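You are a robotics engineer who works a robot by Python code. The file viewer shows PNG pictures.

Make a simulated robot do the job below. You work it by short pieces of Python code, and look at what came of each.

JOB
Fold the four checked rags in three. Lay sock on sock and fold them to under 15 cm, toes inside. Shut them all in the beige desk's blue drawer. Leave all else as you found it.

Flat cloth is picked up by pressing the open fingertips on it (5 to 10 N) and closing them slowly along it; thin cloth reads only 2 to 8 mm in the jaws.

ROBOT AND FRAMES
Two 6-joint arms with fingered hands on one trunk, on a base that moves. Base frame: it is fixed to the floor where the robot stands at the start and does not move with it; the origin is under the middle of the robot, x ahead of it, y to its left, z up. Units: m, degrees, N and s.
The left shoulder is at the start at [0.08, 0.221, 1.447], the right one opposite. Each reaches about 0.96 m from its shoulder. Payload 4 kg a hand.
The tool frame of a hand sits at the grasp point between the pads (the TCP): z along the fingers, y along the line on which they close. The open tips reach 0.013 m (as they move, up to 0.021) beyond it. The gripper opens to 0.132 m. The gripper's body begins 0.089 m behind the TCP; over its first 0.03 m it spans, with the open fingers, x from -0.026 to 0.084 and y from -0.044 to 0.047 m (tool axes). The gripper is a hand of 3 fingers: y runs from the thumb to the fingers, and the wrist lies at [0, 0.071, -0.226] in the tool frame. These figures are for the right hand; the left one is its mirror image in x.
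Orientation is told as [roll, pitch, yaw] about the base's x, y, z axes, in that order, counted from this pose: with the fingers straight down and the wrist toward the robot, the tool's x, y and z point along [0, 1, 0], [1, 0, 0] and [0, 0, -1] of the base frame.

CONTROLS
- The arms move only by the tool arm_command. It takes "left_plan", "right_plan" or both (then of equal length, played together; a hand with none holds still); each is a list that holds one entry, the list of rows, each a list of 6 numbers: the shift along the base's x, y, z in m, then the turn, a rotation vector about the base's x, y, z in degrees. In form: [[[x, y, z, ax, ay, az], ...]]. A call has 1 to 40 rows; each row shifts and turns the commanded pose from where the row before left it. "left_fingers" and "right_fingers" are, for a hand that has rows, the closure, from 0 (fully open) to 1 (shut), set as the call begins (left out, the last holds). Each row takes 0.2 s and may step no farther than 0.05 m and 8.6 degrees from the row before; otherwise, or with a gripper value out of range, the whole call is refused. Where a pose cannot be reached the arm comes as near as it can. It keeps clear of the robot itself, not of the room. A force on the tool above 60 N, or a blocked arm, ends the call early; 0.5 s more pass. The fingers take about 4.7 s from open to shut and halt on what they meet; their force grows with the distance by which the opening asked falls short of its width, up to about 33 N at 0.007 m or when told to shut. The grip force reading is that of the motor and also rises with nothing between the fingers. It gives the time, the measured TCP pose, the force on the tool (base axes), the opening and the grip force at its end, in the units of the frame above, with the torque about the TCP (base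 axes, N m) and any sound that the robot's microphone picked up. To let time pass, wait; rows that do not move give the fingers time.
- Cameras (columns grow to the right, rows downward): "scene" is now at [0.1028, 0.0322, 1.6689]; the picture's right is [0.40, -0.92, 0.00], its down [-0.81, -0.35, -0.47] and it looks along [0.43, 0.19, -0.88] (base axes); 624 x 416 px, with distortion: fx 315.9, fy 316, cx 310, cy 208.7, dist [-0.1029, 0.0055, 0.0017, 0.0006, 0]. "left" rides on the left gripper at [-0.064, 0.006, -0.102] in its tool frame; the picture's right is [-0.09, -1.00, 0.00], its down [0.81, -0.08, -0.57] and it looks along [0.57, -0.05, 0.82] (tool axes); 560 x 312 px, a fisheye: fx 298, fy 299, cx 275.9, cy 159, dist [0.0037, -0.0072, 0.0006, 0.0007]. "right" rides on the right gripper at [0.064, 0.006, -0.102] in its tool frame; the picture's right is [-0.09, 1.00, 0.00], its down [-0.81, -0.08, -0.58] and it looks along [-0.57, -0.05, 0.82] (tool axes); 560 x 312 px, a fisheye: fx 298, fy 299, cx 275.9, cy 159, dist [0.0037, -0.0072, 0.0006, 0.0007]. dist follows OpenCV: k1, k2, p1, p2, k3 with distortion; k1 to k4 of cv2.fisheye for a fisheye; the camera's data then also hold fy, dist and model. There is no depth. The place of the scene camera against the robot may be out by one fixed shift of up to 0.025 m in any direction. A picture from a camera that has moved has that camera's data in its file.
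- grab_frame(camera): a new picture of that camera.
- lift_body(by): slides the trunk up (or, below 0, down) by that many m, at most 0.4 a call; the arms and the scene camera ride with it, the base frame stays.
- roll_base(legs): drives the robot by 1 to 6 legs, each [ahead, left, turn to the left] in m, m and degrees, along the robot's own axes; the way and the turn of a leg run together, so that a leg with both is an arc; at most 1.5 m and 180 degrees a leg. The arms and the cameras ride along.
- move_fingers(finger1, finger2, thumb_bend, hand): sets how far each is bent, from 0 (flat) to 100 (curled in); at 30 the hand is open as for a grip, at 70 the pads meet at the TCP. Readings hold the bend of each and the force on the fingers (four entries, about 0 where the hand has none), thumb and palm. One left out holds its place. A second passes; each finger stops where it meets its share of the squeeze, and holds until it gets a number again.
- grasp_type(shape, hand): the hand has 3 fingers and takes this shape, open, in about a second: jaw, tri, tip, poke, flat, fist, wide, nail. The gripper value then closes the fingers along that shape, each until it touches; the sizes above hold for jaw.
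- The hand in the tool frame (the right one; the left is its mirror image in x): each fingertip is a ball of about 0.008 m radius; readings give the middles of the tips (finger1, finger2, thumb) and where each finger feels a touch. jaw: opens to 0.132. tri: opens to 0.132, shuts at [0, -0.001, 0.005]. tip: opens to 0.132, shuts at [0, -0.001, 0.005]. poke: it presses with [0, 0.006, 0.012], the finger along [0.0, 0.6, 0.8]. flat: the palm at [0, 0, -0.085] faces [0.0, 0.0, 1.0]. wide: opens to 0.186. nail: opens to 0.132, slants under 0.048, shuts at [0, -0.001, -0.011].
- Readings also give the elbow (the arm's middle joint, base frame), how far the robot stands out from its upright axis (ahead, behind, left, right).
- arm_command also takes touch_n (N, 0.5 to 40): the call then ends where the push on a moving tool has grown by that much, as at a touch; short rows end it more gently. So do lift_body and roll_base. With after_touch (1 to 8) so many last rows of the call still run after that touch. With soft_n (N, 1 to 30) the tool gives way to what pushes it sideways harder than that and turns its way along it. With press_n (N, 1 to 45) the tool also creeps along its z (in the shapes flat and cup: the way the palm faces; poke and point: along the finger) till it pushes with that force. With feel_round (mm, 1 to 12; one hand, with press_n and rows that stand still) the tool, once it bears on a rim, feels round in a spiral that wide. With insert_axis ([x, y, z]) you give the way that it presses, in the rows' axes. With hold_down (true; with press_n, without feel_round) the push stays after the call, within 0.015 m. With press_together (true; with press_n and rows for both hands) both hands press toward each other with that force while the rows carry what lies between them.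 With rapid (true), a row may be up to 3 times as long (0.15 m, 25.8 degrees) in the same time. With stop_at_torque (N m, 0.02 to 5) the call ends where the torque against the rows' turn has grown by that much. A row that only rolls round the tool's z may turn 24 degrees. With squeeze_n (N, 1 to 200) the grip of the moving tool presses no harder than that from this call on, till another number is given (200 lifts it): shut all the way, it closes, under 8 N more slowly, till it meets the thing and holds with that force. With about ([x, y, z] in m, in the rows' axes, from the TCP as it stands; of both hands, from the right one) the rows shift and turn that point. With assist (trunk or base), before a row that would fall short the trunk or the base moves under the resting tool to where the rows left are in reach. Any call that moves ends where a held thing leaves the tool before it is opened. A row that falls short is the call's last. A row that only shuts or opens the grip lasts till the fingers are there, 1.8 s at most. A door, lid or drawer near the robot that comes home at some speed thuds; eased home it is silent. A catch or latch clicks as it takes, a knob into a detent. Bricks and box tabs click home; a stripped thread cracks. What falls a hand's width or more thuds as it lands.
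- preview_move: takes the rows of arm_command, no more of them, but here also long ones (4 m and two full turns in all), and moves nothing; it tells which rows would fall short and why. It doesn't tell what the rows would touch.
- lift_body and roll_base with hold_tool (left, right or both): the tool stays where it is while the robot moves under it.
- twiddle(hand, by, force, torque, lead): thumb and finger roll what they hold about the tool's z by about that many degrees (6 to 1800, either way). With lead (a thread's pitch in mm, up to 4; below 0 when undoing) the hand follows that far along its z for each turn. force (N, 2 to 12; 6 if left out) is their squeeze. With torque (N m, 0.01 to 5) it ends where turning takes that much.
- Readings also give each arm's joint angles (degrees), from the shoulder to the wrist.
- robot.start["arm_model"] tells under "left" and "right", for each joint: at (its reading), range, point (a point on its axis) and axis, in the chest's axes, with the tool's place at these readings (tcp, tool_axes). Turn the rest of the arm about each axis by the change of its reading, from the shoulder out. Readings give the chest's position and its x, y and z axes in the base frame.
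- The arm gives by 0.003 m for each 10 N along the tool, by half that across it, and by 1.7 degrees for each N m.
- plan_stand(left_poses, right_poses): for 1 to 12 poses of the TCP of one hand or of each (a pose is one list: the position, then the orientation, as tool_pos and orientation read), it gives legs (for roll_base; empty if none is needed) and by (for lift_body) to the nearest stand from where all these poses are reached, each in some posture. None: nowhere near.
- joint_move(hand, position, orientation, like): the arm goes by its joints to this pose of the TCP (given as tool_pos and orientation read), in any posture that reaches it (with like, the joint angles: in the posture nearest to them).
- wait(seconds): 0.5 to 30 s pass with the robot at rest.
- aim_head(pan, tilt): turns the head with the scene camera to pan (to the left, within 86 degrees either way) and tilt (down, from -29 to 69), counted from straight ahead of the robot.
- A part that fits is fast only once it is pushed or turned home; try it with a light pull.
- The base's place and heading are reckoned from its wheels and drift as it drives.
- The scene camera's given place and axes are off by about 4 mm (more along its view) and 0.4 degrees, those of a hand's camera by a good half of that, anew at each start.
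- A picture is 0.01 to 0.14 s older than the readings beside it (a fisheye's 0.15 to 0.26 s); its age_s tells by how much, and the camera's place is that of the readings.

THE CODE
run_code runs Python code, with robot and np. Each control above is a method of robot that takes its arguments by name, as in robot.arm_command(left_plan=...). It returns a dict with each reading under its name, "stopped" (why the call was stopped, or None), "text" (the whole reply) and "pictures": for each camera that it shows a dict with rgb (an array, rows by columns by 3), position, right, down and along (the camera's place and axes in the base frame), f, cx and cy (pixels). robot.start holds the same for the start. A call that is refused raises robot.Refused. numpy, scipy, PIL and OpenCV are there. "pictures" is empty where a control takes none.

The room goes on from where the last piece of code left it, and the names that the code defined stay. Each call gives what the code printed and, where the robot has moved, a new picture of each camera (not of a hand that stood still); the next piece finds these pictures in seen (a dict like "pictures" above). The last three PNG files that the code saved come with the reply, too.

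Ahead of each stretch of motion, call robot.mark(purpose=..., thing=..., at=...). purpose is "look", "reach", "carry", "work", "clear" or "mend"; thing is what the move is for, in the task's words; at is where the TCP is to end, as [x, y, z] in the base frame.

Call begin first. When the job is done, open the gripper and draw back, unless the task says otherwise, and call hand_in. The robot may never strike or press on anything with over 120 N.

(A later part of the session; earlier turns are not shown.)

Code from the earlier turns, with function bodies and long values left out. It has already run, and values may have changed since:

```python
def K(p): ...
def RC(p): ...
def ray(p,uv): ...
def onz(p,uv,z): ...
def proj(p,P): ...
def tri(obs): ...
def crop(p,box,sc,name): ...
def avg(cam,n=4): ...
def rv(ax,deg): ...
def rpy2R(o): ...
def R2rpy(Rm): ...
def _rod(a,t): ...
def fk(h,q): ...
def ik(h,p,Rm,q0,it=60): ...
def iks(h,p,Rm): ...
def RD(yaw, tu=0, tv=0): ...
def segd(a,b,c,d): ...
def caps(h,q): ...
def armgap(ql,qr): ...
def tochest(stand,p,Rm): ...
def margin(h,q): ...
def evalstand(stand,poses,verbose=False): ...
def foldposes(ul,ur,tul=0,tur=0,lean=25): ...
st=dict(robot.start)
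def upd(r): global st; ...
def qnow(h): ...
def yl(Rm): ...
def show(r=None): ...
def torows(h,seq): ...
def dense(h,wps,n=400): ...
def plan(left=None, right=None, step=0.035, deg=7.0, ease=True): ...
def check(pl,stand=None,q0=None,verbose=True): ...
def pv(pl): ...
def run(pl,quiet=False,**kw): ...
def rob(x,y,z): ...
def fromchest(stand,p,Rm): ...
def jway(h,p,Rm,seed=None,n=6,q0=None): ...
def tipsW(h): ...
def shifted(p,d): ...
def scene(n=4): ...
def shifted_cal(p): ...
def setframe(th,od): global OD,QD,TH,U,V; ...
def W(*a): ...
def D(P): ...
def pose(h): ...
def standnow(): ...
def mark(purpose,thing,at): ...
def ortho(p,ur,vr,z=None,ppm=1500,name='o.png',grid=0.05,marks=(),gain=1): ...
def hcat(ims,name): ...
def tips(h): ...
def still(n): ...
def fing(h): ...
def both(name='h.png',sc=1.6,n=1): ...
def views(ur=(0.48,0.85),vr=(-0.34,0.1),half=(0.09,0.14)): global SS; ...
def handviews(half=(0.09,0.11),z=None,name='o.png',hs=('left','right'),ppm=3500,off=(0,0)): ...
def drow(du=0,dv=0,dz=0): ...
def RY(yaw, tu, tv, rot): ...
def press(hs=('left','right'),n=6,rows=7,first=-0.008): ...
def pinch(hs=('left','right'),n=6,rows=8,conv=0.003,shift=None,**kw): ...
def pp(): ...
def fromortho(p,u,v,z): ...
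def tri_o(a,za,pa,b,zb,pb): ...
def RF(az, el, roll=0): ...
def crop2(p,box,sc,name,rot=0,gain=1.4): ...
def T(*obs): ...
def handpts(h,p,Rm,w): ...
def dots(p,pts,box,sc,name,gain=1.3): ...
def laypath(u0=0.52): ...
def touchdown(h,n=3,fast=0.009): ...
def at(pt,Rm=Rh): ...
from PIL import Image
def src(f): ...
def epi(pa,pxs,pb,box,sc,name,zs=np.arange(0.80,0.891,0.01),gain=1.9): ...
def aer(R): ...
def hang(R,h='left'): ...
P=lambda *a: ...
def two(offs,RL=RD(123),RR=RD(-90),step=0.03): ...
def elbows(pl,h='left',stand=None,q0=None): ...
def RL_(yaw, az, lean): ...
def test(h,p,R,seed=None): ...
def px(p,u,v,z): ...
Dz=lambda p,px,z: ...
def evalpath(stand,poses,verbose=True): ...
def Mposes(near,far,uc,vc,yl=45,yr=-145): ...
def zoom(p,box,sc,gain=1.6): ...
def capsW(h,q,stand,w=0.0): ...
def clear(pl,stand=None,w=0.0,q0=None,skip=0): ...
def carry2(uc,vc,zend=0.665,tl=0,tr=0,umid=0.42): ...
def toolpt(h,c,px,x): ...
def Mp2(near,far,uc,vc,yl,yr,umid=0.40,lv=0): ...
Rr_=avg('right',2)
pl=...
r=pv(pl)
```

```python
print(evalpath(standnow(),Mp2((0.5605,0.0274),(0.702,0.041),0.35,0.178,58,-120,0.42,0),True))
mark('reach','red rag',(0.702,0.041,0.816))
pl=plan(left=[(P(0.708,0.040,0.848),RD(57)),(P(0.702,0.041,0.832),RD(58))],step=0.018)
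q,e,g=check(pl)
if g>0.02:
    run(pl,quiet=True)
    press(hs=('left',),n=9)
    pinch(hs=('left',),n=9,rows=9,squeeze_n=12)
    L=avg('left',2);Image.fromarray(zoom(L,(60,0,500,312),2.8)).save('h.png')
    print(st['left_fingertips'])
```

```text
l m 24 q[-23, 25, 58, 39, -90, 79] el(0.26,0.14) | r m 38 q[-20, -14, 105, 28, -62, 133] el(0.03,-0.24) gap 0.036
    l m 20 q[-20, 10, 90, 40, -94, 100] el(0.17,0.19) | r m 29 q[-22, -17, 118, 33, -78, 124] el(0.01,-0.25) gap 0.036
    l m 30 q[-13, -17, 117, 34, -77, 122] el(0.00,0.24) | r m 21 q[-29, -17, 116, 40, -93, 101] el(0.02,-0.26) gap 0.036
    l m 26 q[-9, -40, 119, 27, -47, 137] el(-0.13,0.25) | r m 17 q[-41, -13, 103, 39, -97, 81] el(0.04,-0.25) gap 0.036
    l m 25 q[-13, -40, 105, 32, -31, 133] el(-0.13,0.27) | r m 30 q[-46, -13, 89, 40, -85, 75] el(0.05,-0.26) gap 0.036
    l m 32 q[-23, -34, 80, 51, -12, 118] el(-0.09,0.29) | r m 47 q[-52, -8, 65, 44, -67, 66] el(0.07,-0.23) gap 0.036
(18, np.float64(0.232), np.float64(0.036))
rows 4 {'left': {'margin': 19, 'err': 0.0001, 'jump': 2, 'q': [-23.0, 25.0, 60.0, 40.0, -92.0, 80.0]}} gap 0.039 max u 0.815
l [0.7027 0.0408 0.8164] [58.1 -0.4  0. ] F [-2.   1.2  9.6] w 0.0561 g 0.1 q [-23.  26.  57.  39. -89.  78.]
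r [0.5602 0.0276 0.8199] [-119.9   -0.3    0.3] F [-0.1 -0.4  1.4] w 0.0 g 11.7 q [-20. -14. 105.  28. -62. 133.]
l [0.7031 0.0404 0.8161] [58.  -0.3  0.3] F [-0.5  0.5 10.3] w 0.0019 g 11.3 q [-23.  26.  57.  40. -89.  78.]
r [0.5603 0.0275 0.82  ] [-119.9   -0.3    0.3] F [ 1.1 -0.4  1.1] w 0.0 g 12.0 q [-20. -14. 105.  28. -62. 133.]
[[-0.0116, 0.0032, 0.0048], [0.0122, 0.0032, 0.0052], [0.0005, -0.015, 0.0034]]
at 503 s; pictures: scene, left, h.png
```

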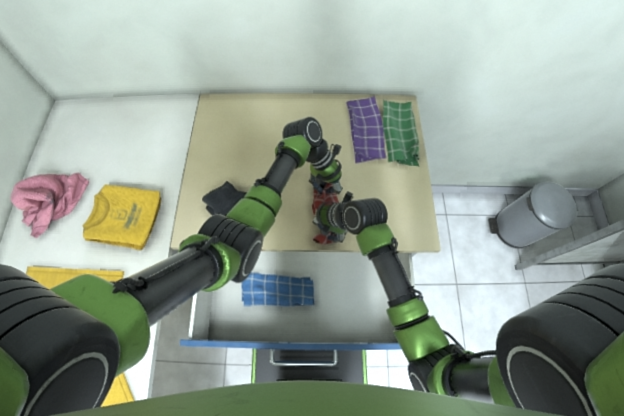

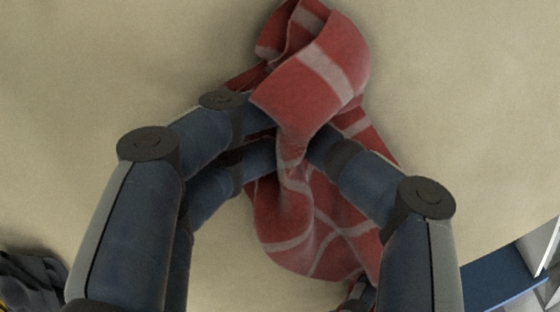

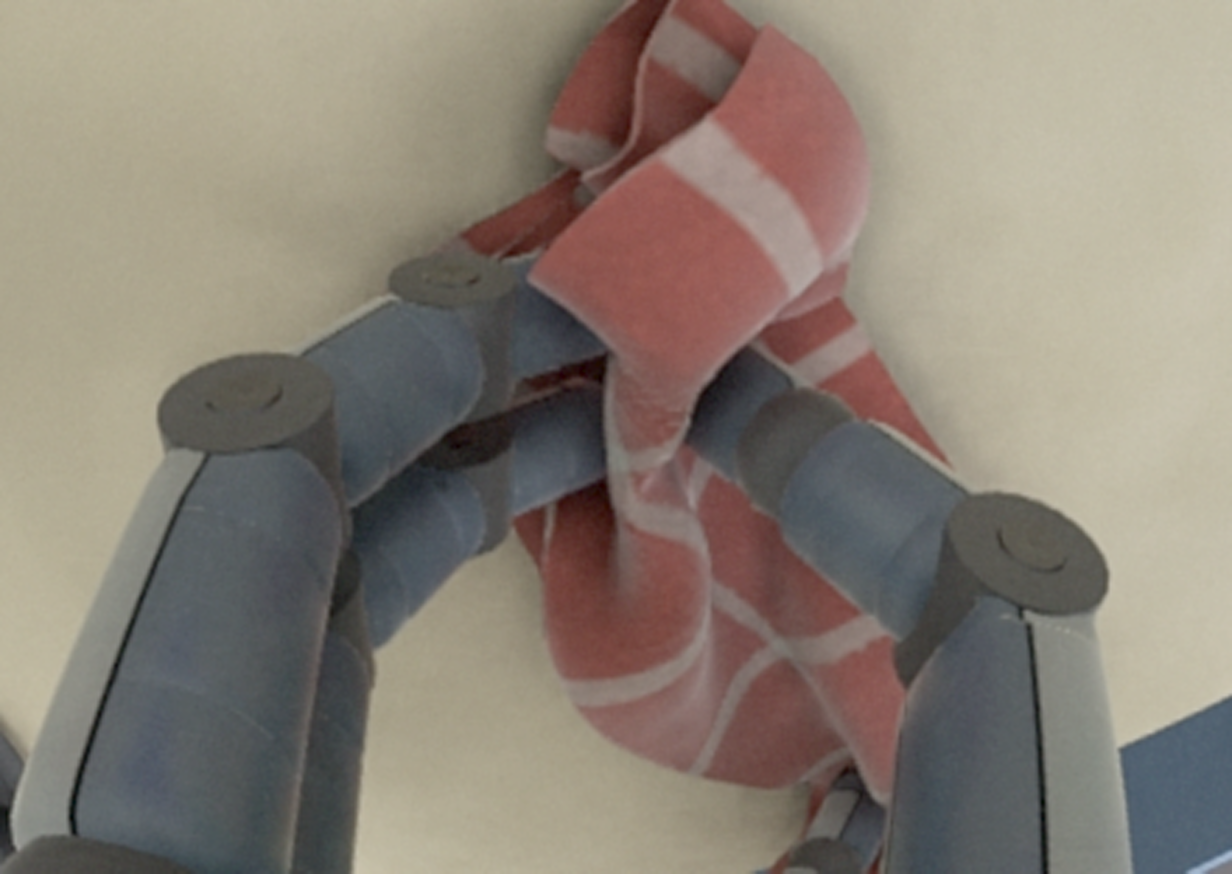

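```python
def capsW(h,q,stand,w=0.0):
    Q=rv([0,0,1],stand[2]);o=np.array([stand[0],stand[1],stand[3]])
    Pp,Rm,pts,axs=fk(h,q);sx=1 if h=='right' else -1
    T_=lambda x,y,z:Pp+Rm@np.array([x*sx,y,z])
    c=caps(h,q)[1:]
    k=0.045+w*0.22
    c+=[(T_(0.013,k-0.003,-0.05),T_(0.013,0.03,-0.09),0.012),(T_(-0.013,k-0.003,-0.05),T_(-0.013,0.03,-0.09),0.012),(T_(0,-k,-0.05),T_(0,-0.03,-0.09),0.012)]
    return [(Q@a+o,Q@b+o,r) for a,b,r in c]
pl=carry2(0.352,0.18,zend=0.648,umid=0.41);q,_,_=check(pl);clear(pl,skip=5);r=pv(pl)
pe={h:[(pl[h][-1][0]*[1,1,0]+[-0.004,0,0.627],pl[h][-1][1])] for h in pl}
clear(pe,q0=q,w=0.06)
SS=scene();ortho(SS,(0.22,0.54),(-0.25,0.45),z=0.615,ppm=2200,name='s.png',gain=1.3,grid=0.02)
```

```text
rows 23 {'left': {'margin': 20, 'err': 0.0001, 'jump': 9, 'q': [-21.0, -36.0, 86.0, 43.0, -15.0, 125.0]}, 'right': {'margin': 18, 'err': 0.0, 'jump': 7, 'q': [-52.0, -10.0, 71.0, 43.0, -70.0, 68.0]}} gap 0.033 max u 0.791
{('l', 'panel'): (0.02, 22, 3), ('r', 'panel'): (0.028, 22, 8)}
every row is in reach
left fingertips at the last pose, as now bent (base frame): [[0.233, 0.378, 0.639], [0.226, 0.355, 0.639], [0.247, 0.362, 0.64]]
right fingertips at the last pose, as now bent (base frame): [[0.293, 0.242, 0.641], [0.288, 0.219, 0.642], [0.273, 0.235, 0.643]]
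{('l', 'panel'): (0.007, 0, 3), ('r', 'panel'): (0.013, 0, 8)}
at 503 s; pictures: scene, s.png
```

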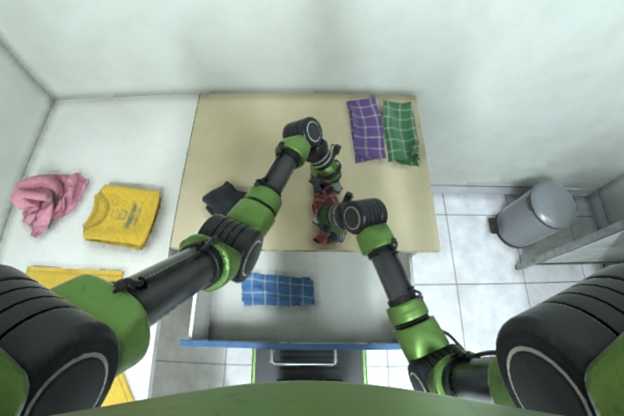

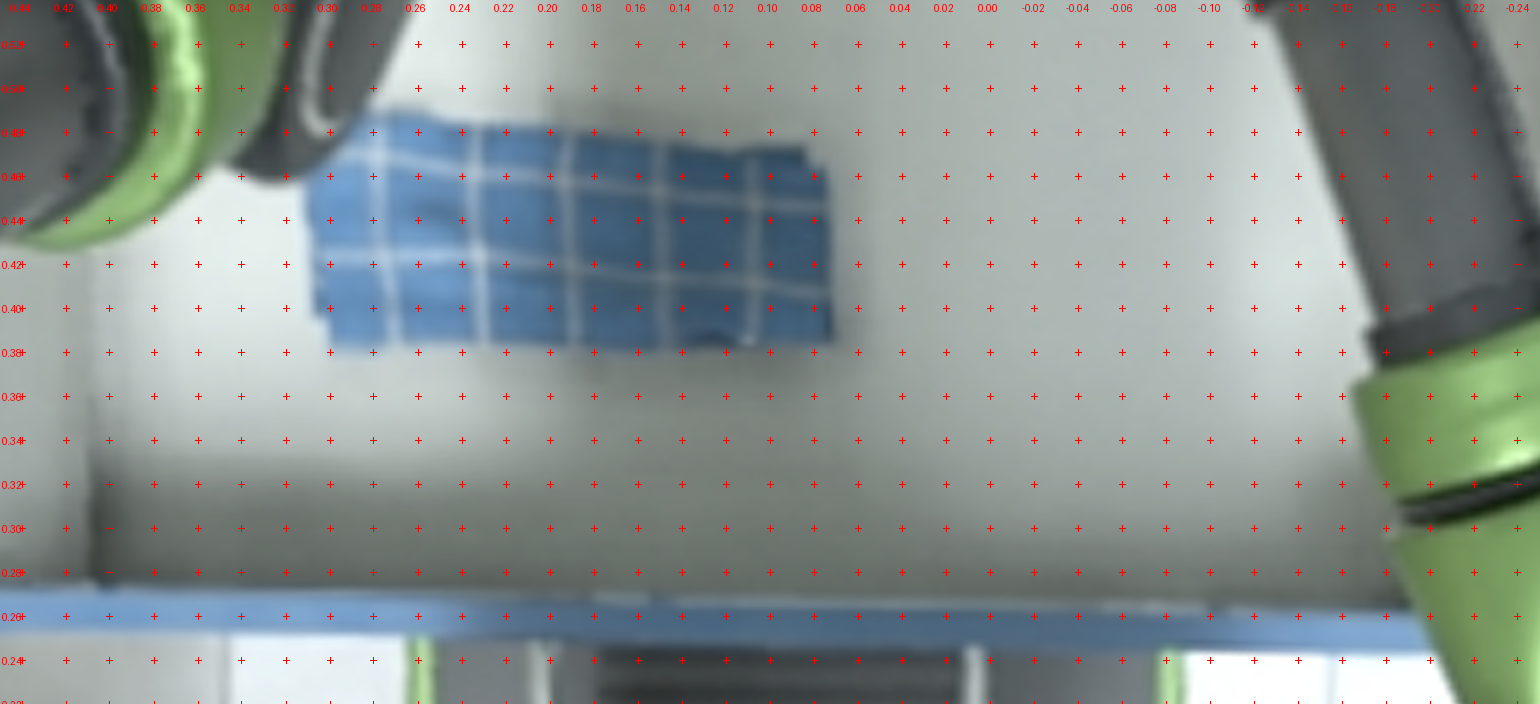

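```python
mark('carry','red rag',(0.35,0.25,0.627))
pl=carry2(0.351,0.18,zend=0.645,umid=0.41);r=pv(pl)
if 'every row' in r['text']:
    r=run(pl)
    if not r['stopped']:
        press(n=5,rows=7,first=-0.009)
SS=scene();ortho(SS,(0.22,0.54),(-0.05,0.45),z=0.615,ppm=2500,name='s.png',gain=1.3,grid=0.02)
L=avg('left',2);Rr_=avg('right',2)
hcat([zoom(L,(0,0,560,312),1.6),zoom(Rr_,(0,0,560,312),1.6)],'h.png')
```

```text
every row is in reach
left fingertips at the last pose, as now bent (base frame): [[0.232, 0.378, 0.636], [0.225, 0.355, 0.636], [0.246, 0.361, 0.637]]
right fingertips at the last pose, as now bent (base frame): [[0.292, 0.242, 0.638], [0.288, 0.218, 0.639], [0.272, 0.235, 0.64]]
l [0.3492 0.253  0.6416] [142.8  -0.3  -0. ] F [ 0.3 -1.2  0.2] w 0.0015 g 11.7 q [-21. -36.  85.  47. -14. 121.]
r [0.3502 0.1087 0.6448] [-35.2  -0.3   0.1] F [-0.2  0.7  0.4] w 0.0 g 12.3 q [-52. -10.  70.  43. -70.  68.]
l [0.3493 0.2527 0.6294] [142.8  -0.3  -0. ] F [-0.3 -1.2  2.4] w 0.0017 g 12.1 q [-21. -34.  81.  53. -13. 115.]
r [0.3503 0.1087 0.6301] [-35.3  -0.2   0.2] F [-0.3  0.6  1.8] w 0.0 g 12.1 q [-52.  -8.  66.  44. -68.  66.]
at 513 s; pictures: scene, right, left, s.png, h.png
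```

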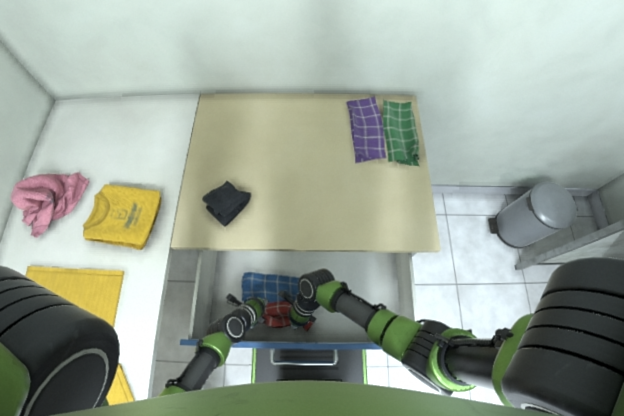

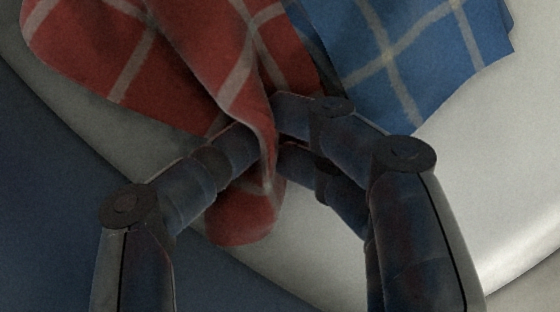

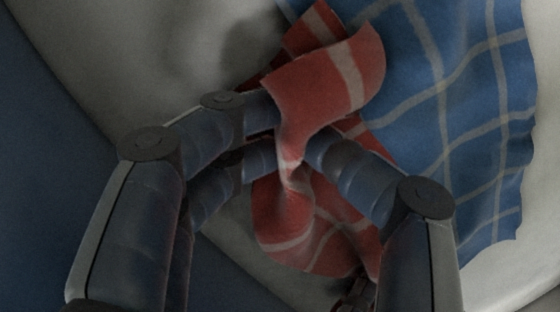

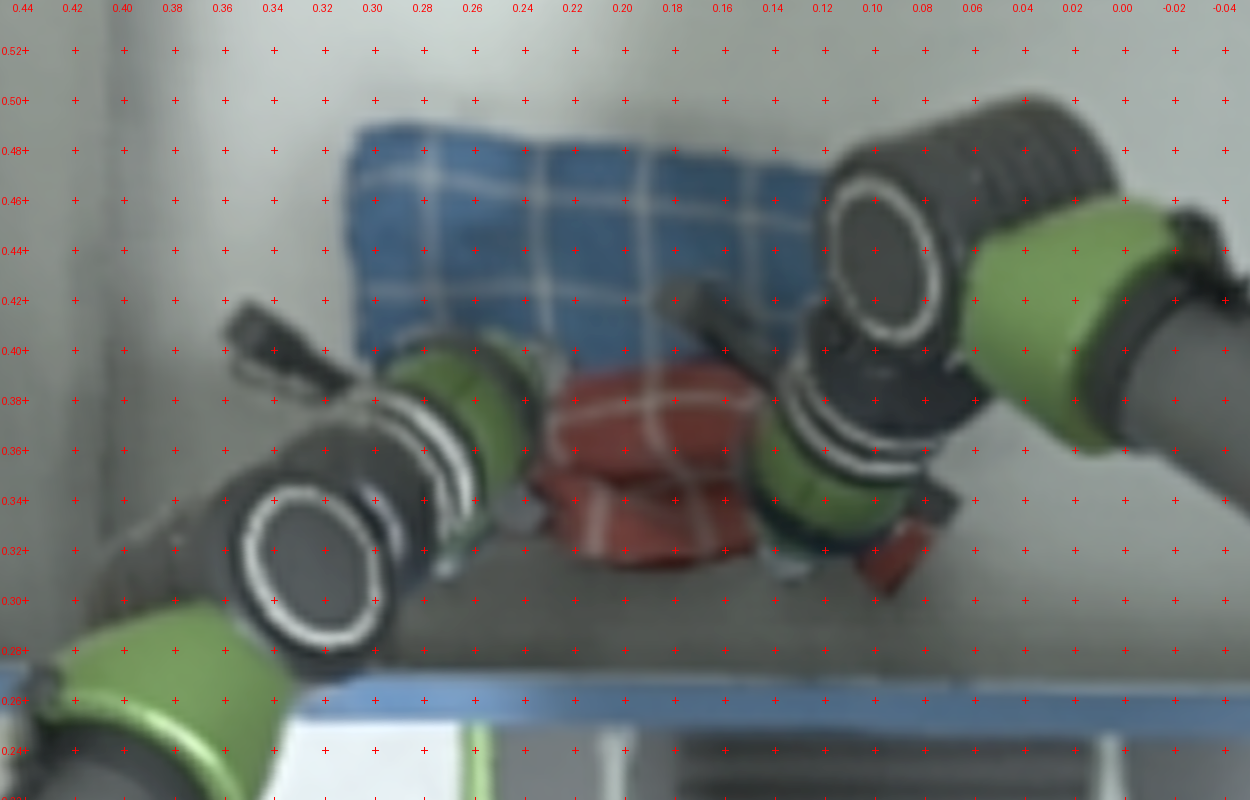

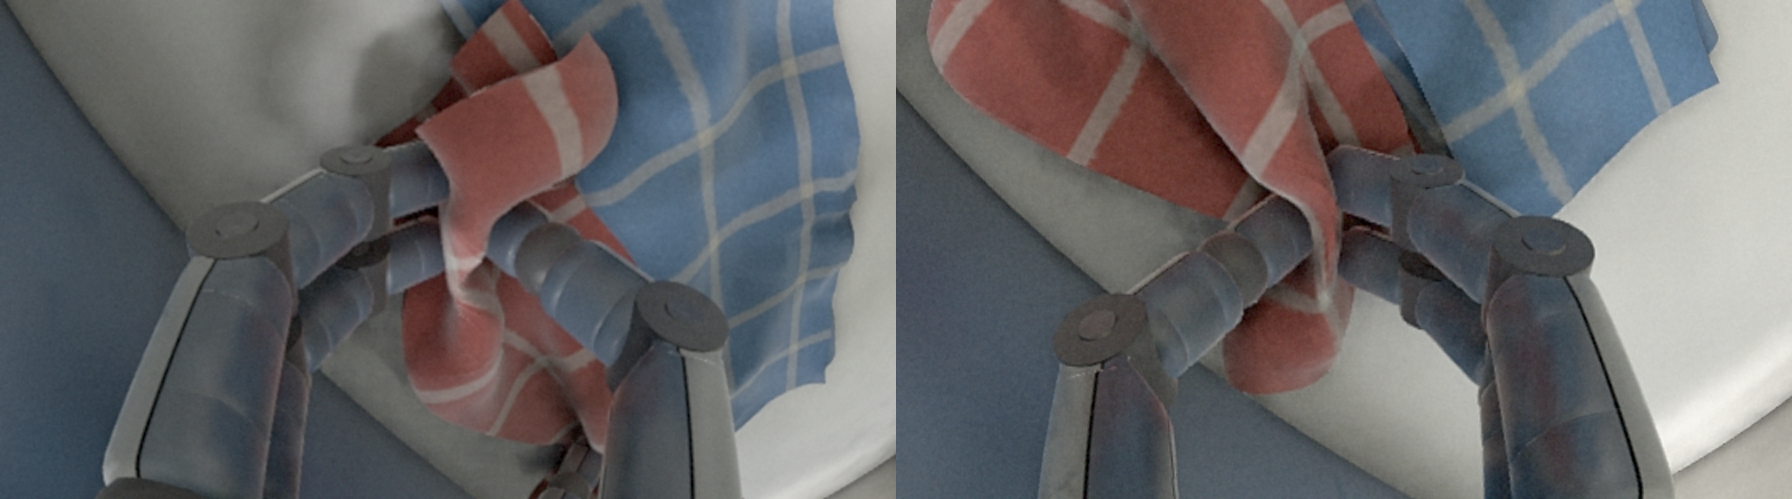

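```python
mark('work','red rag',(0.346,0.257,0.627))
r=upd(robot.arm_command(left_plan=[[drow(-0.001,0,-0.001)]*2+[drow(-0.0003,0.0006,0)]*7+[drow()]*3],right_plan=[[drow(-0.001,0,-0.001)]*2+[drow(-0.0003,-0.0006,0)]*7+[drow()]*3],left_fingers=0.54,right_fingers=0.54,press_n=3.5));show(r)
L=avg('left',2);Rr_=avg('right',2)
hcat([zoom(L,(0,0,560,312),1.6),zoom(Rr_,(0,0,560,312),1.6)],'h.png')
print(st['left_fingertips'],st['right_fingertips'])
```

```text
l [0.3454 0.2564 0.6259] [142.9  -0.4   0.1] F [ 0.5 -0.9  3.7] w 0.0401 g 0.6 q [-18. -34.  80.  60. -14. 106.]
r [0.346  0.1044 0.627 ] [-35.2  -0.4   0.1] F [0.6 1.6 3. ] w 0.0605 g 0.0 q [-52.  -9.  66.  44. -67.  66.]
[[-0.0119, 0.0243, 0.0054], [0.0117, 0.0244, 0.0054], [0.0002, -0.0319, 0.0043]] [[0.0123, 0.0386, 0.0044], [-0.0115, 0.0384, 0.0051], [-0.0004, -0.0398, 0.0042]]
at 515 s; pictures: scene, right, left, h.png
```

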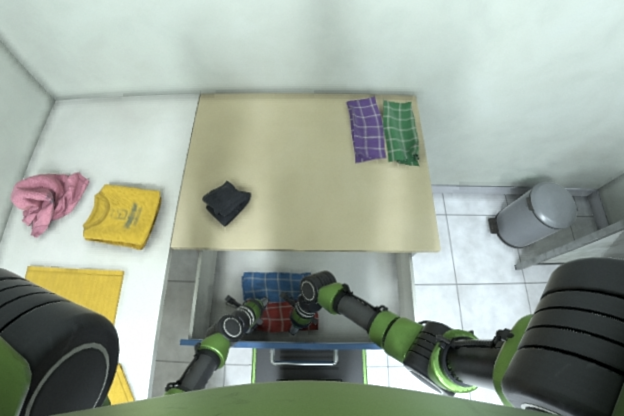

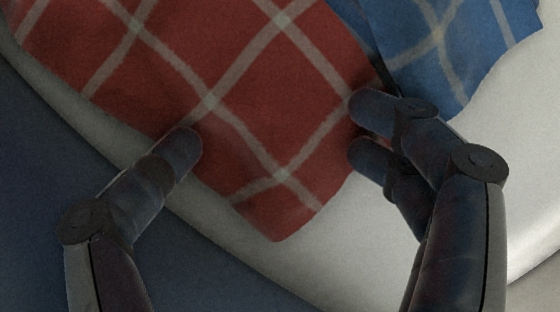

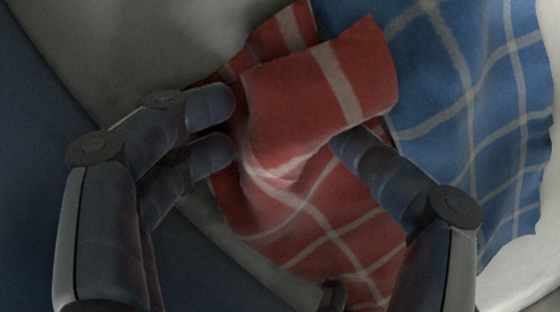

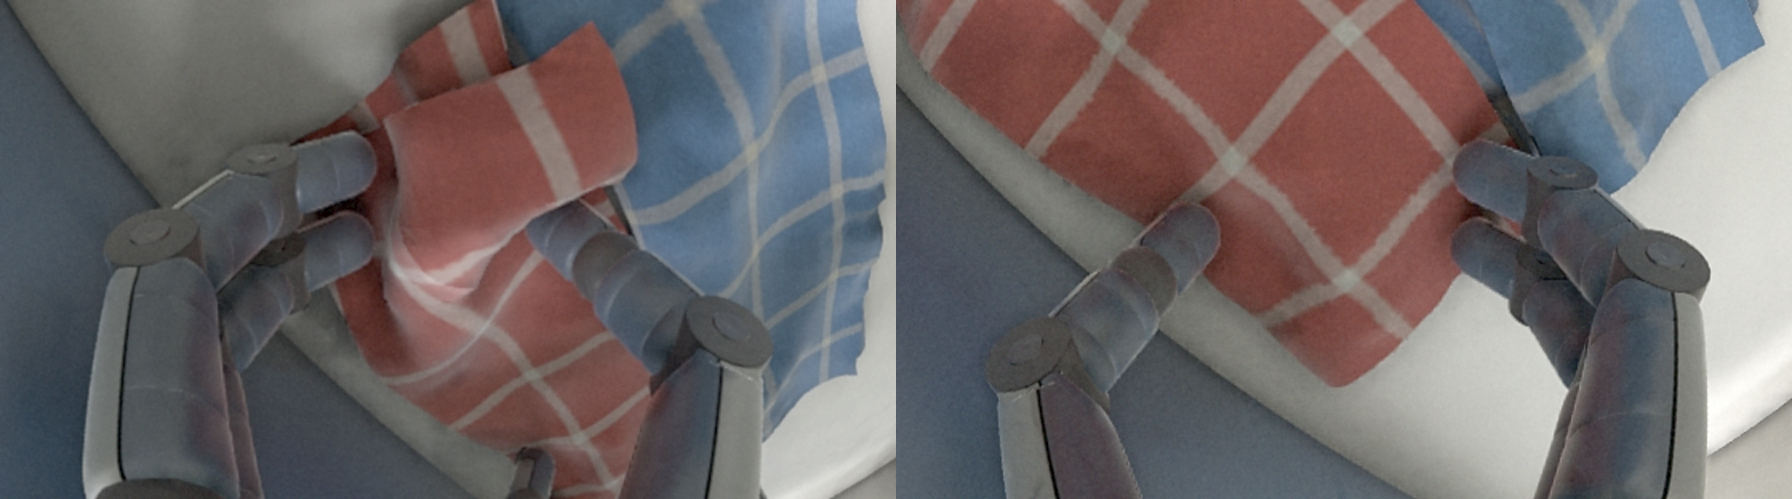

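```python
r=upd(robot.arm_command(left_plan=[[drow(0,0.0008,0)]*5+[drow()]*3],left_fingers=0.51,press_n=2.5));show(r)
L=avg('left',3)
Image.fromarray(zoom(L,(60,0,520,312),2.8,1.9)).save('h.png')
print(st['left_fingertips'])
```

```text
l [0.3446 0.2607 0.6261] [142.8  -0.3  -0. ] F [-0.2 -0.3  2. ] w 0.0412 g 0.6 q [-12. -35.  80.  63. -18.  98.]
r [0.3456 0.104  0.6269] [-35.2  -0.3   0.1] F [0.6 0.8 2.7] w 0.0611 g 0.0 q [-52.  -9.  66.  44. -67.  66.]
[[-0.0122, 0.0281, 0.0043], [0.012, 0.0281, 0.0043], [-0.0005, -0.028, 0.0038]]
at 518 s; pictures: scene, left, h.png
```

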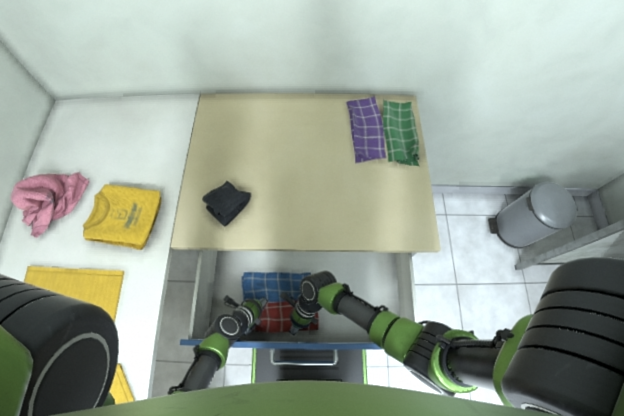

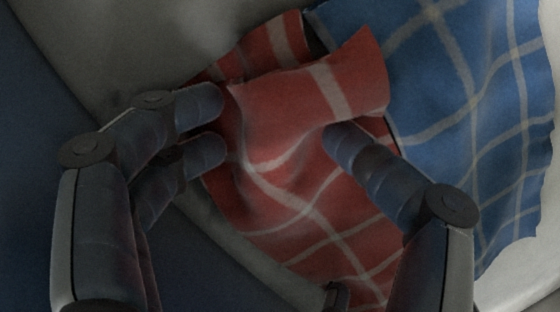

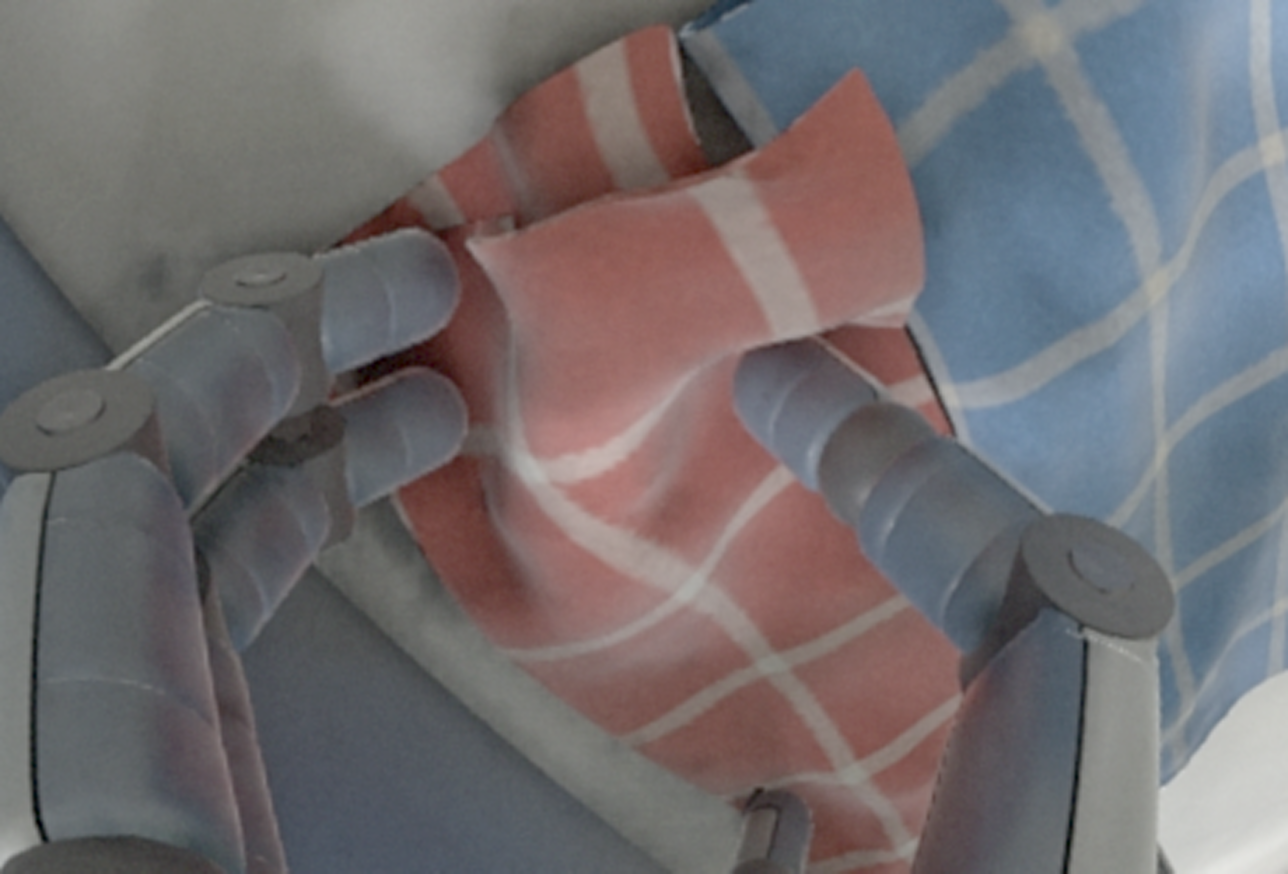

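```python
a=pose('left')[0]
pl=plan(left=[(a+[0.002,-0.002,0.012],None),(a+[0.004,0.004,0.045],None)],step=0.011)
check(pl);clear(pl,w=0.06)
run(pl,left_fingers=0.57)
L=avg('left',4)
Image.fromarray(zoom(L,(60,0,520,312),2.8,1.9)).save('h.png')
handviews(half=(0.07,0.09),hs=('left',),ppm=5000,z=0.616,off=(0.01,0))
```

```text
rows 6 {'left': {'margin': 27, 'err': 0.0001, 'jump': 4, 'q': [-4.0, -39.0, 92.0, 51.0, -26.0, 106.0]}} gap 0.048 max u 0.404
{('l', 'panel'): (0.006, 0, 3)}
l [0.3496 0.264  0.6698] [142.9  -0.3  -0. ] F [-0.   0.2 -0.6] w 0.0561 g 0.0 q [ -6. -39.  92.  50. -25. 108.]
r [0.3459 0.1041 0.627 ] [-35.2  -0.3   0.2] F [ 0.2 -0.1  4. ] w 0.0607 g 0.2 q [-52.  -9.  66.  44. -67.  66.]
at 521 s; pictures: scene, left, h.png, o.png
```

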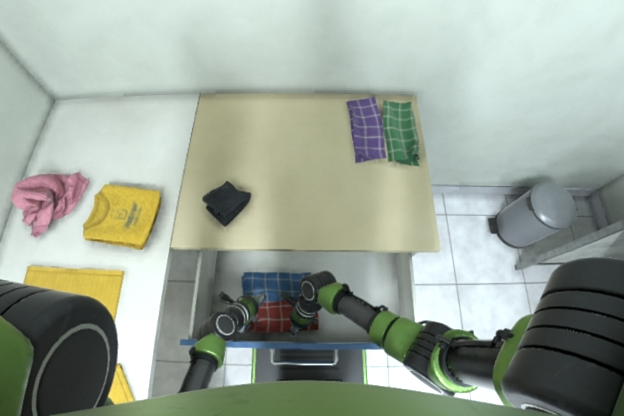

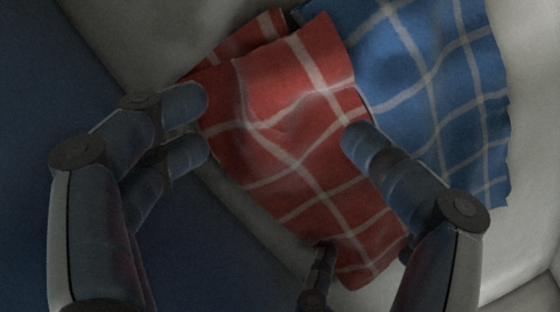

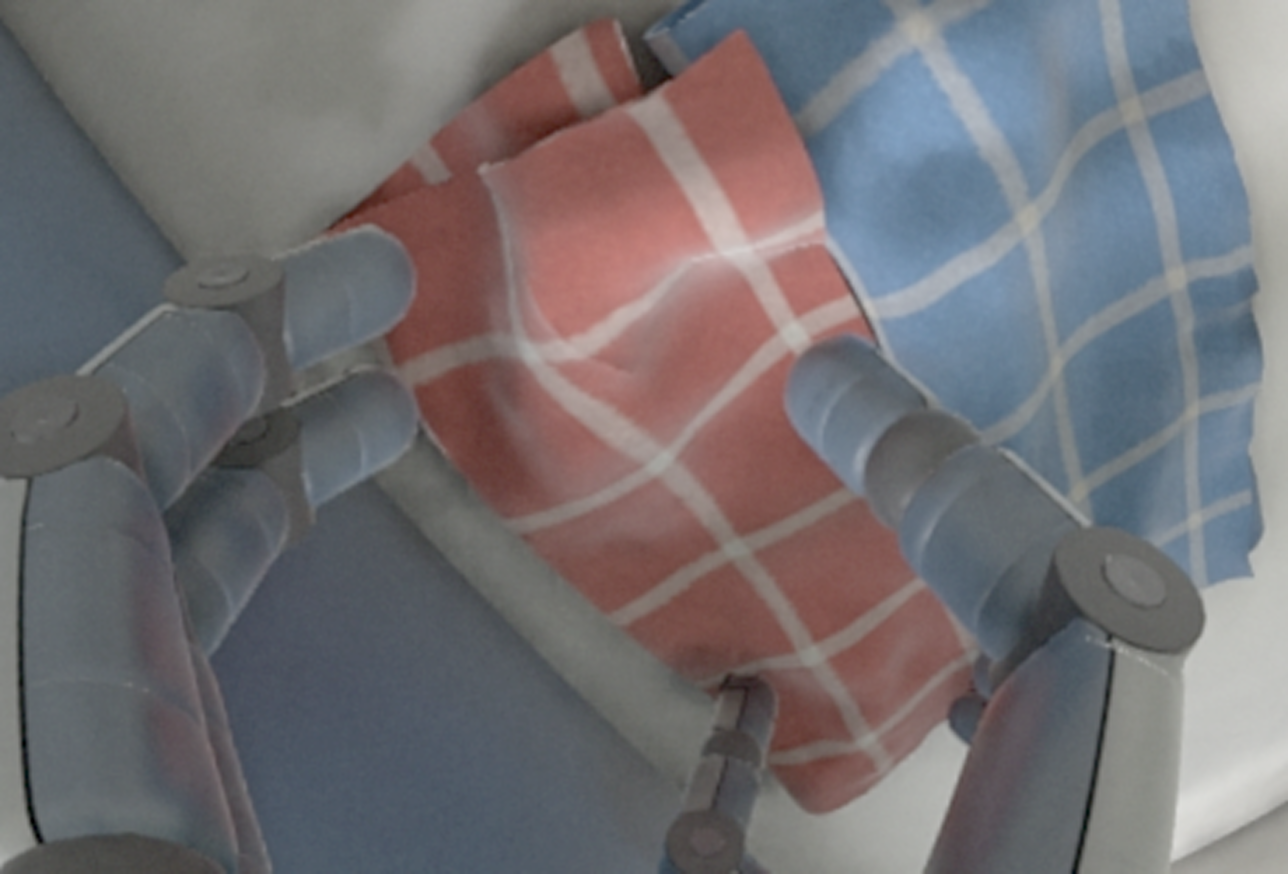

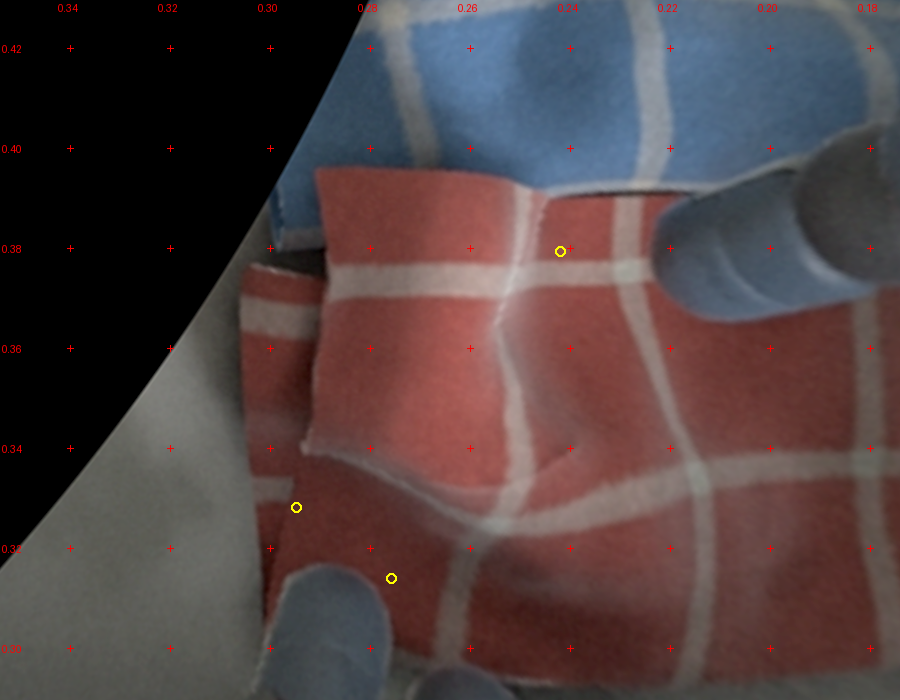

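```python
pl=plan(left=[(P(0.354,0.266,0.658),None),(P(0.357,0.272,0.645),None),(P(0.359,0.279,0.633),None)],step=0.008)
check(pl);clear(pl,w=0.03)
run(pl,quiet=True,left_fingers=0.86)
r=upd(robot.arm_command(left_plan=[[drow()]*4+[drow(0.0005,0.0015,0)]*3+[drow()]*2],press_n=7));show(r)
L=avg('left',3)
Image.fromarray(zoom(L,(60,0,520,312),2.8,1.9)).save('h.png')
```

```text
rows 7 {'left': {'margin': 27, 'err': 0.0002, 'jump': 5, 'q': [12.0, -34.0, 82.0, 59.0, -34.0, 84.0]}} gap 0.059 max u 0.414
{('l', 'panel'): (0.017, 0, 7)}
l [0.3589 0.2794 0.6263] [142.9  -0.4   0. ] F [-0.5 -1.4  6.6] w 0.0099 g 0.0 q [ 13. -33.  80.  61. -34.  81.]
r [0.3459 0.1041 0.6271] [-35.2  -0.4   0.1] F [-0.1 -0.1  3.9] w 0.0607 g 0.0 q [-52.  -9.  66.  44. -67.  66.]
at 525 s; pictures: scene, left, h.png
```

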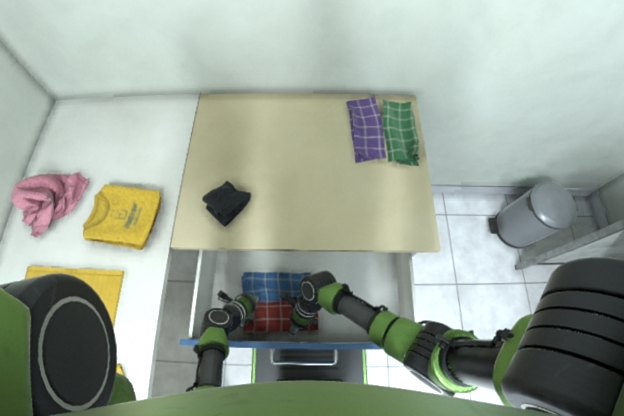

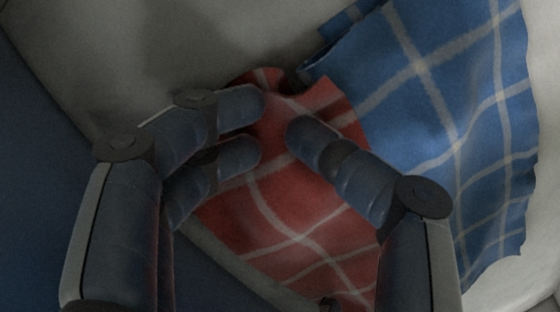

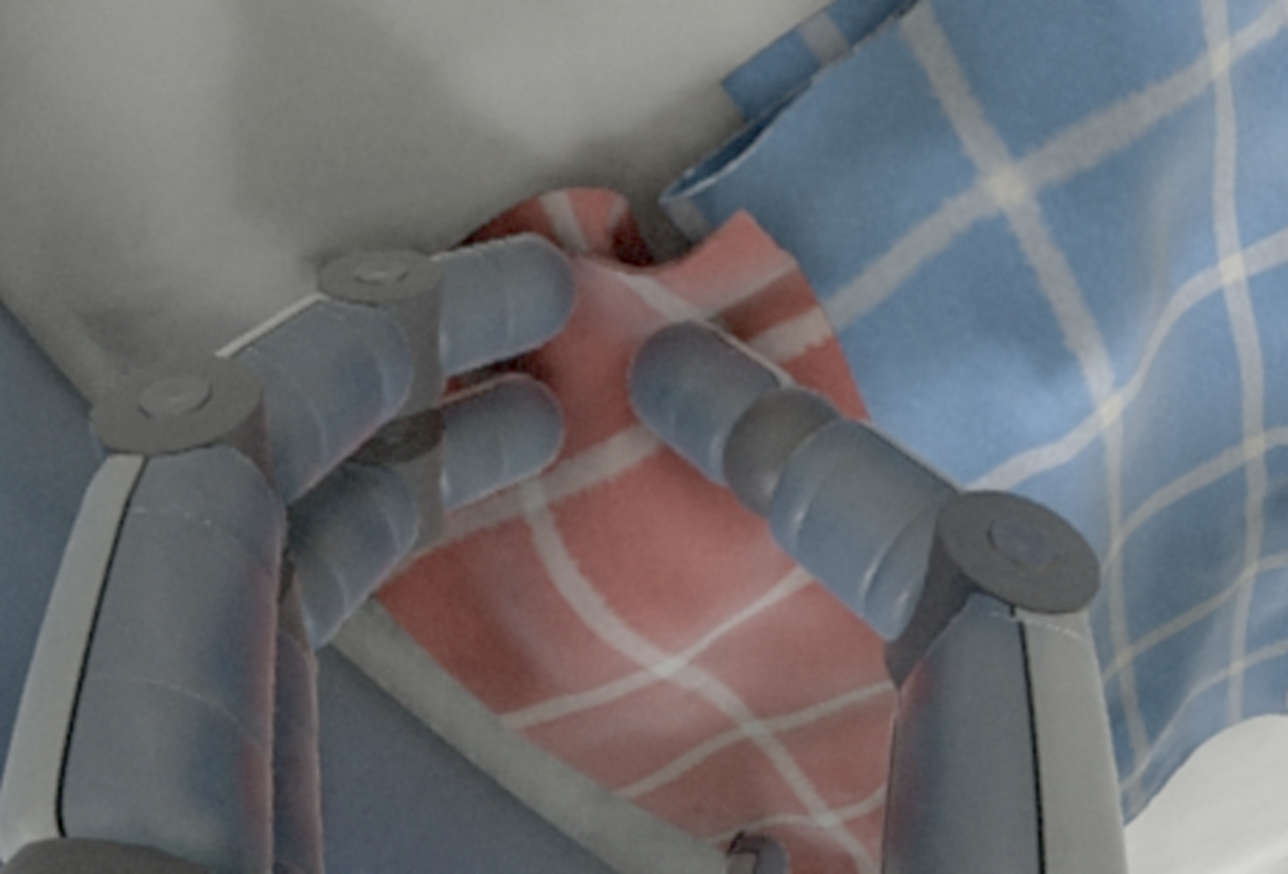

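```python
mark('clear','red rag',(0.37,0.28,0.70))
a=pose('left')[0];b=pose('right')[0]
pl=plan(left=[(a+[0,0.001,0.02],None),(P(0.372,0.28,0.70),None)],right=[(b+[0.001,0,0.02],None),(P(0.362,0.10,0.70),None)],step=0.02)
check(pl);clear(pl,w=0.055)
run(pl)
L=avg('left',4);Rr_=avg('right',4)
hcat([zoom(L,(60,0,520,312),2.0,1.9),zoom(Rr_,(20,0,480,312),2.0,1.9)],'h.png')
SS=scene();ortho(SS,(0.22,0.54),(-0.05,0.45),z=0.615,ppm=2500,name='s.png',gain=1.3,grid=0.02)
```

```text
rows 5 {'left': {'margin': 27, 'err': 0.0, 'jump': 5, 'q': [12.0, -39.0, 98.0, 48.0, -40.0, 99.0]}, 'right': {'margin': 36, 'err': 0.0002, 'jump': 5, 'q': [-49.0, -14.0, 85.0, 40.0, -79.0, 73.0]}} gap 0.064 max u 0.475
{('l', 'panel'): (0.02, 0, 3), ('r', 'panel'): (0.012, 0, 8)}
l [0.3589 0.2793 0.6265] [142.9  -0.4   0. ] F [-0.7 -0.5  4.5] w 0.0099 g 0.7 q [ 13. -33.  80.  61. -34.  82.]
r [0.347  0.1039 0.6357] [-35.2  -0.3   0.1] F [-0.3 -0.1 -0.2] w 0.0609 g 0.0 q [-52. -10.  68.  43. -68.  67.]
at 526 s; pictures: scene, right, h.png, s.png
```

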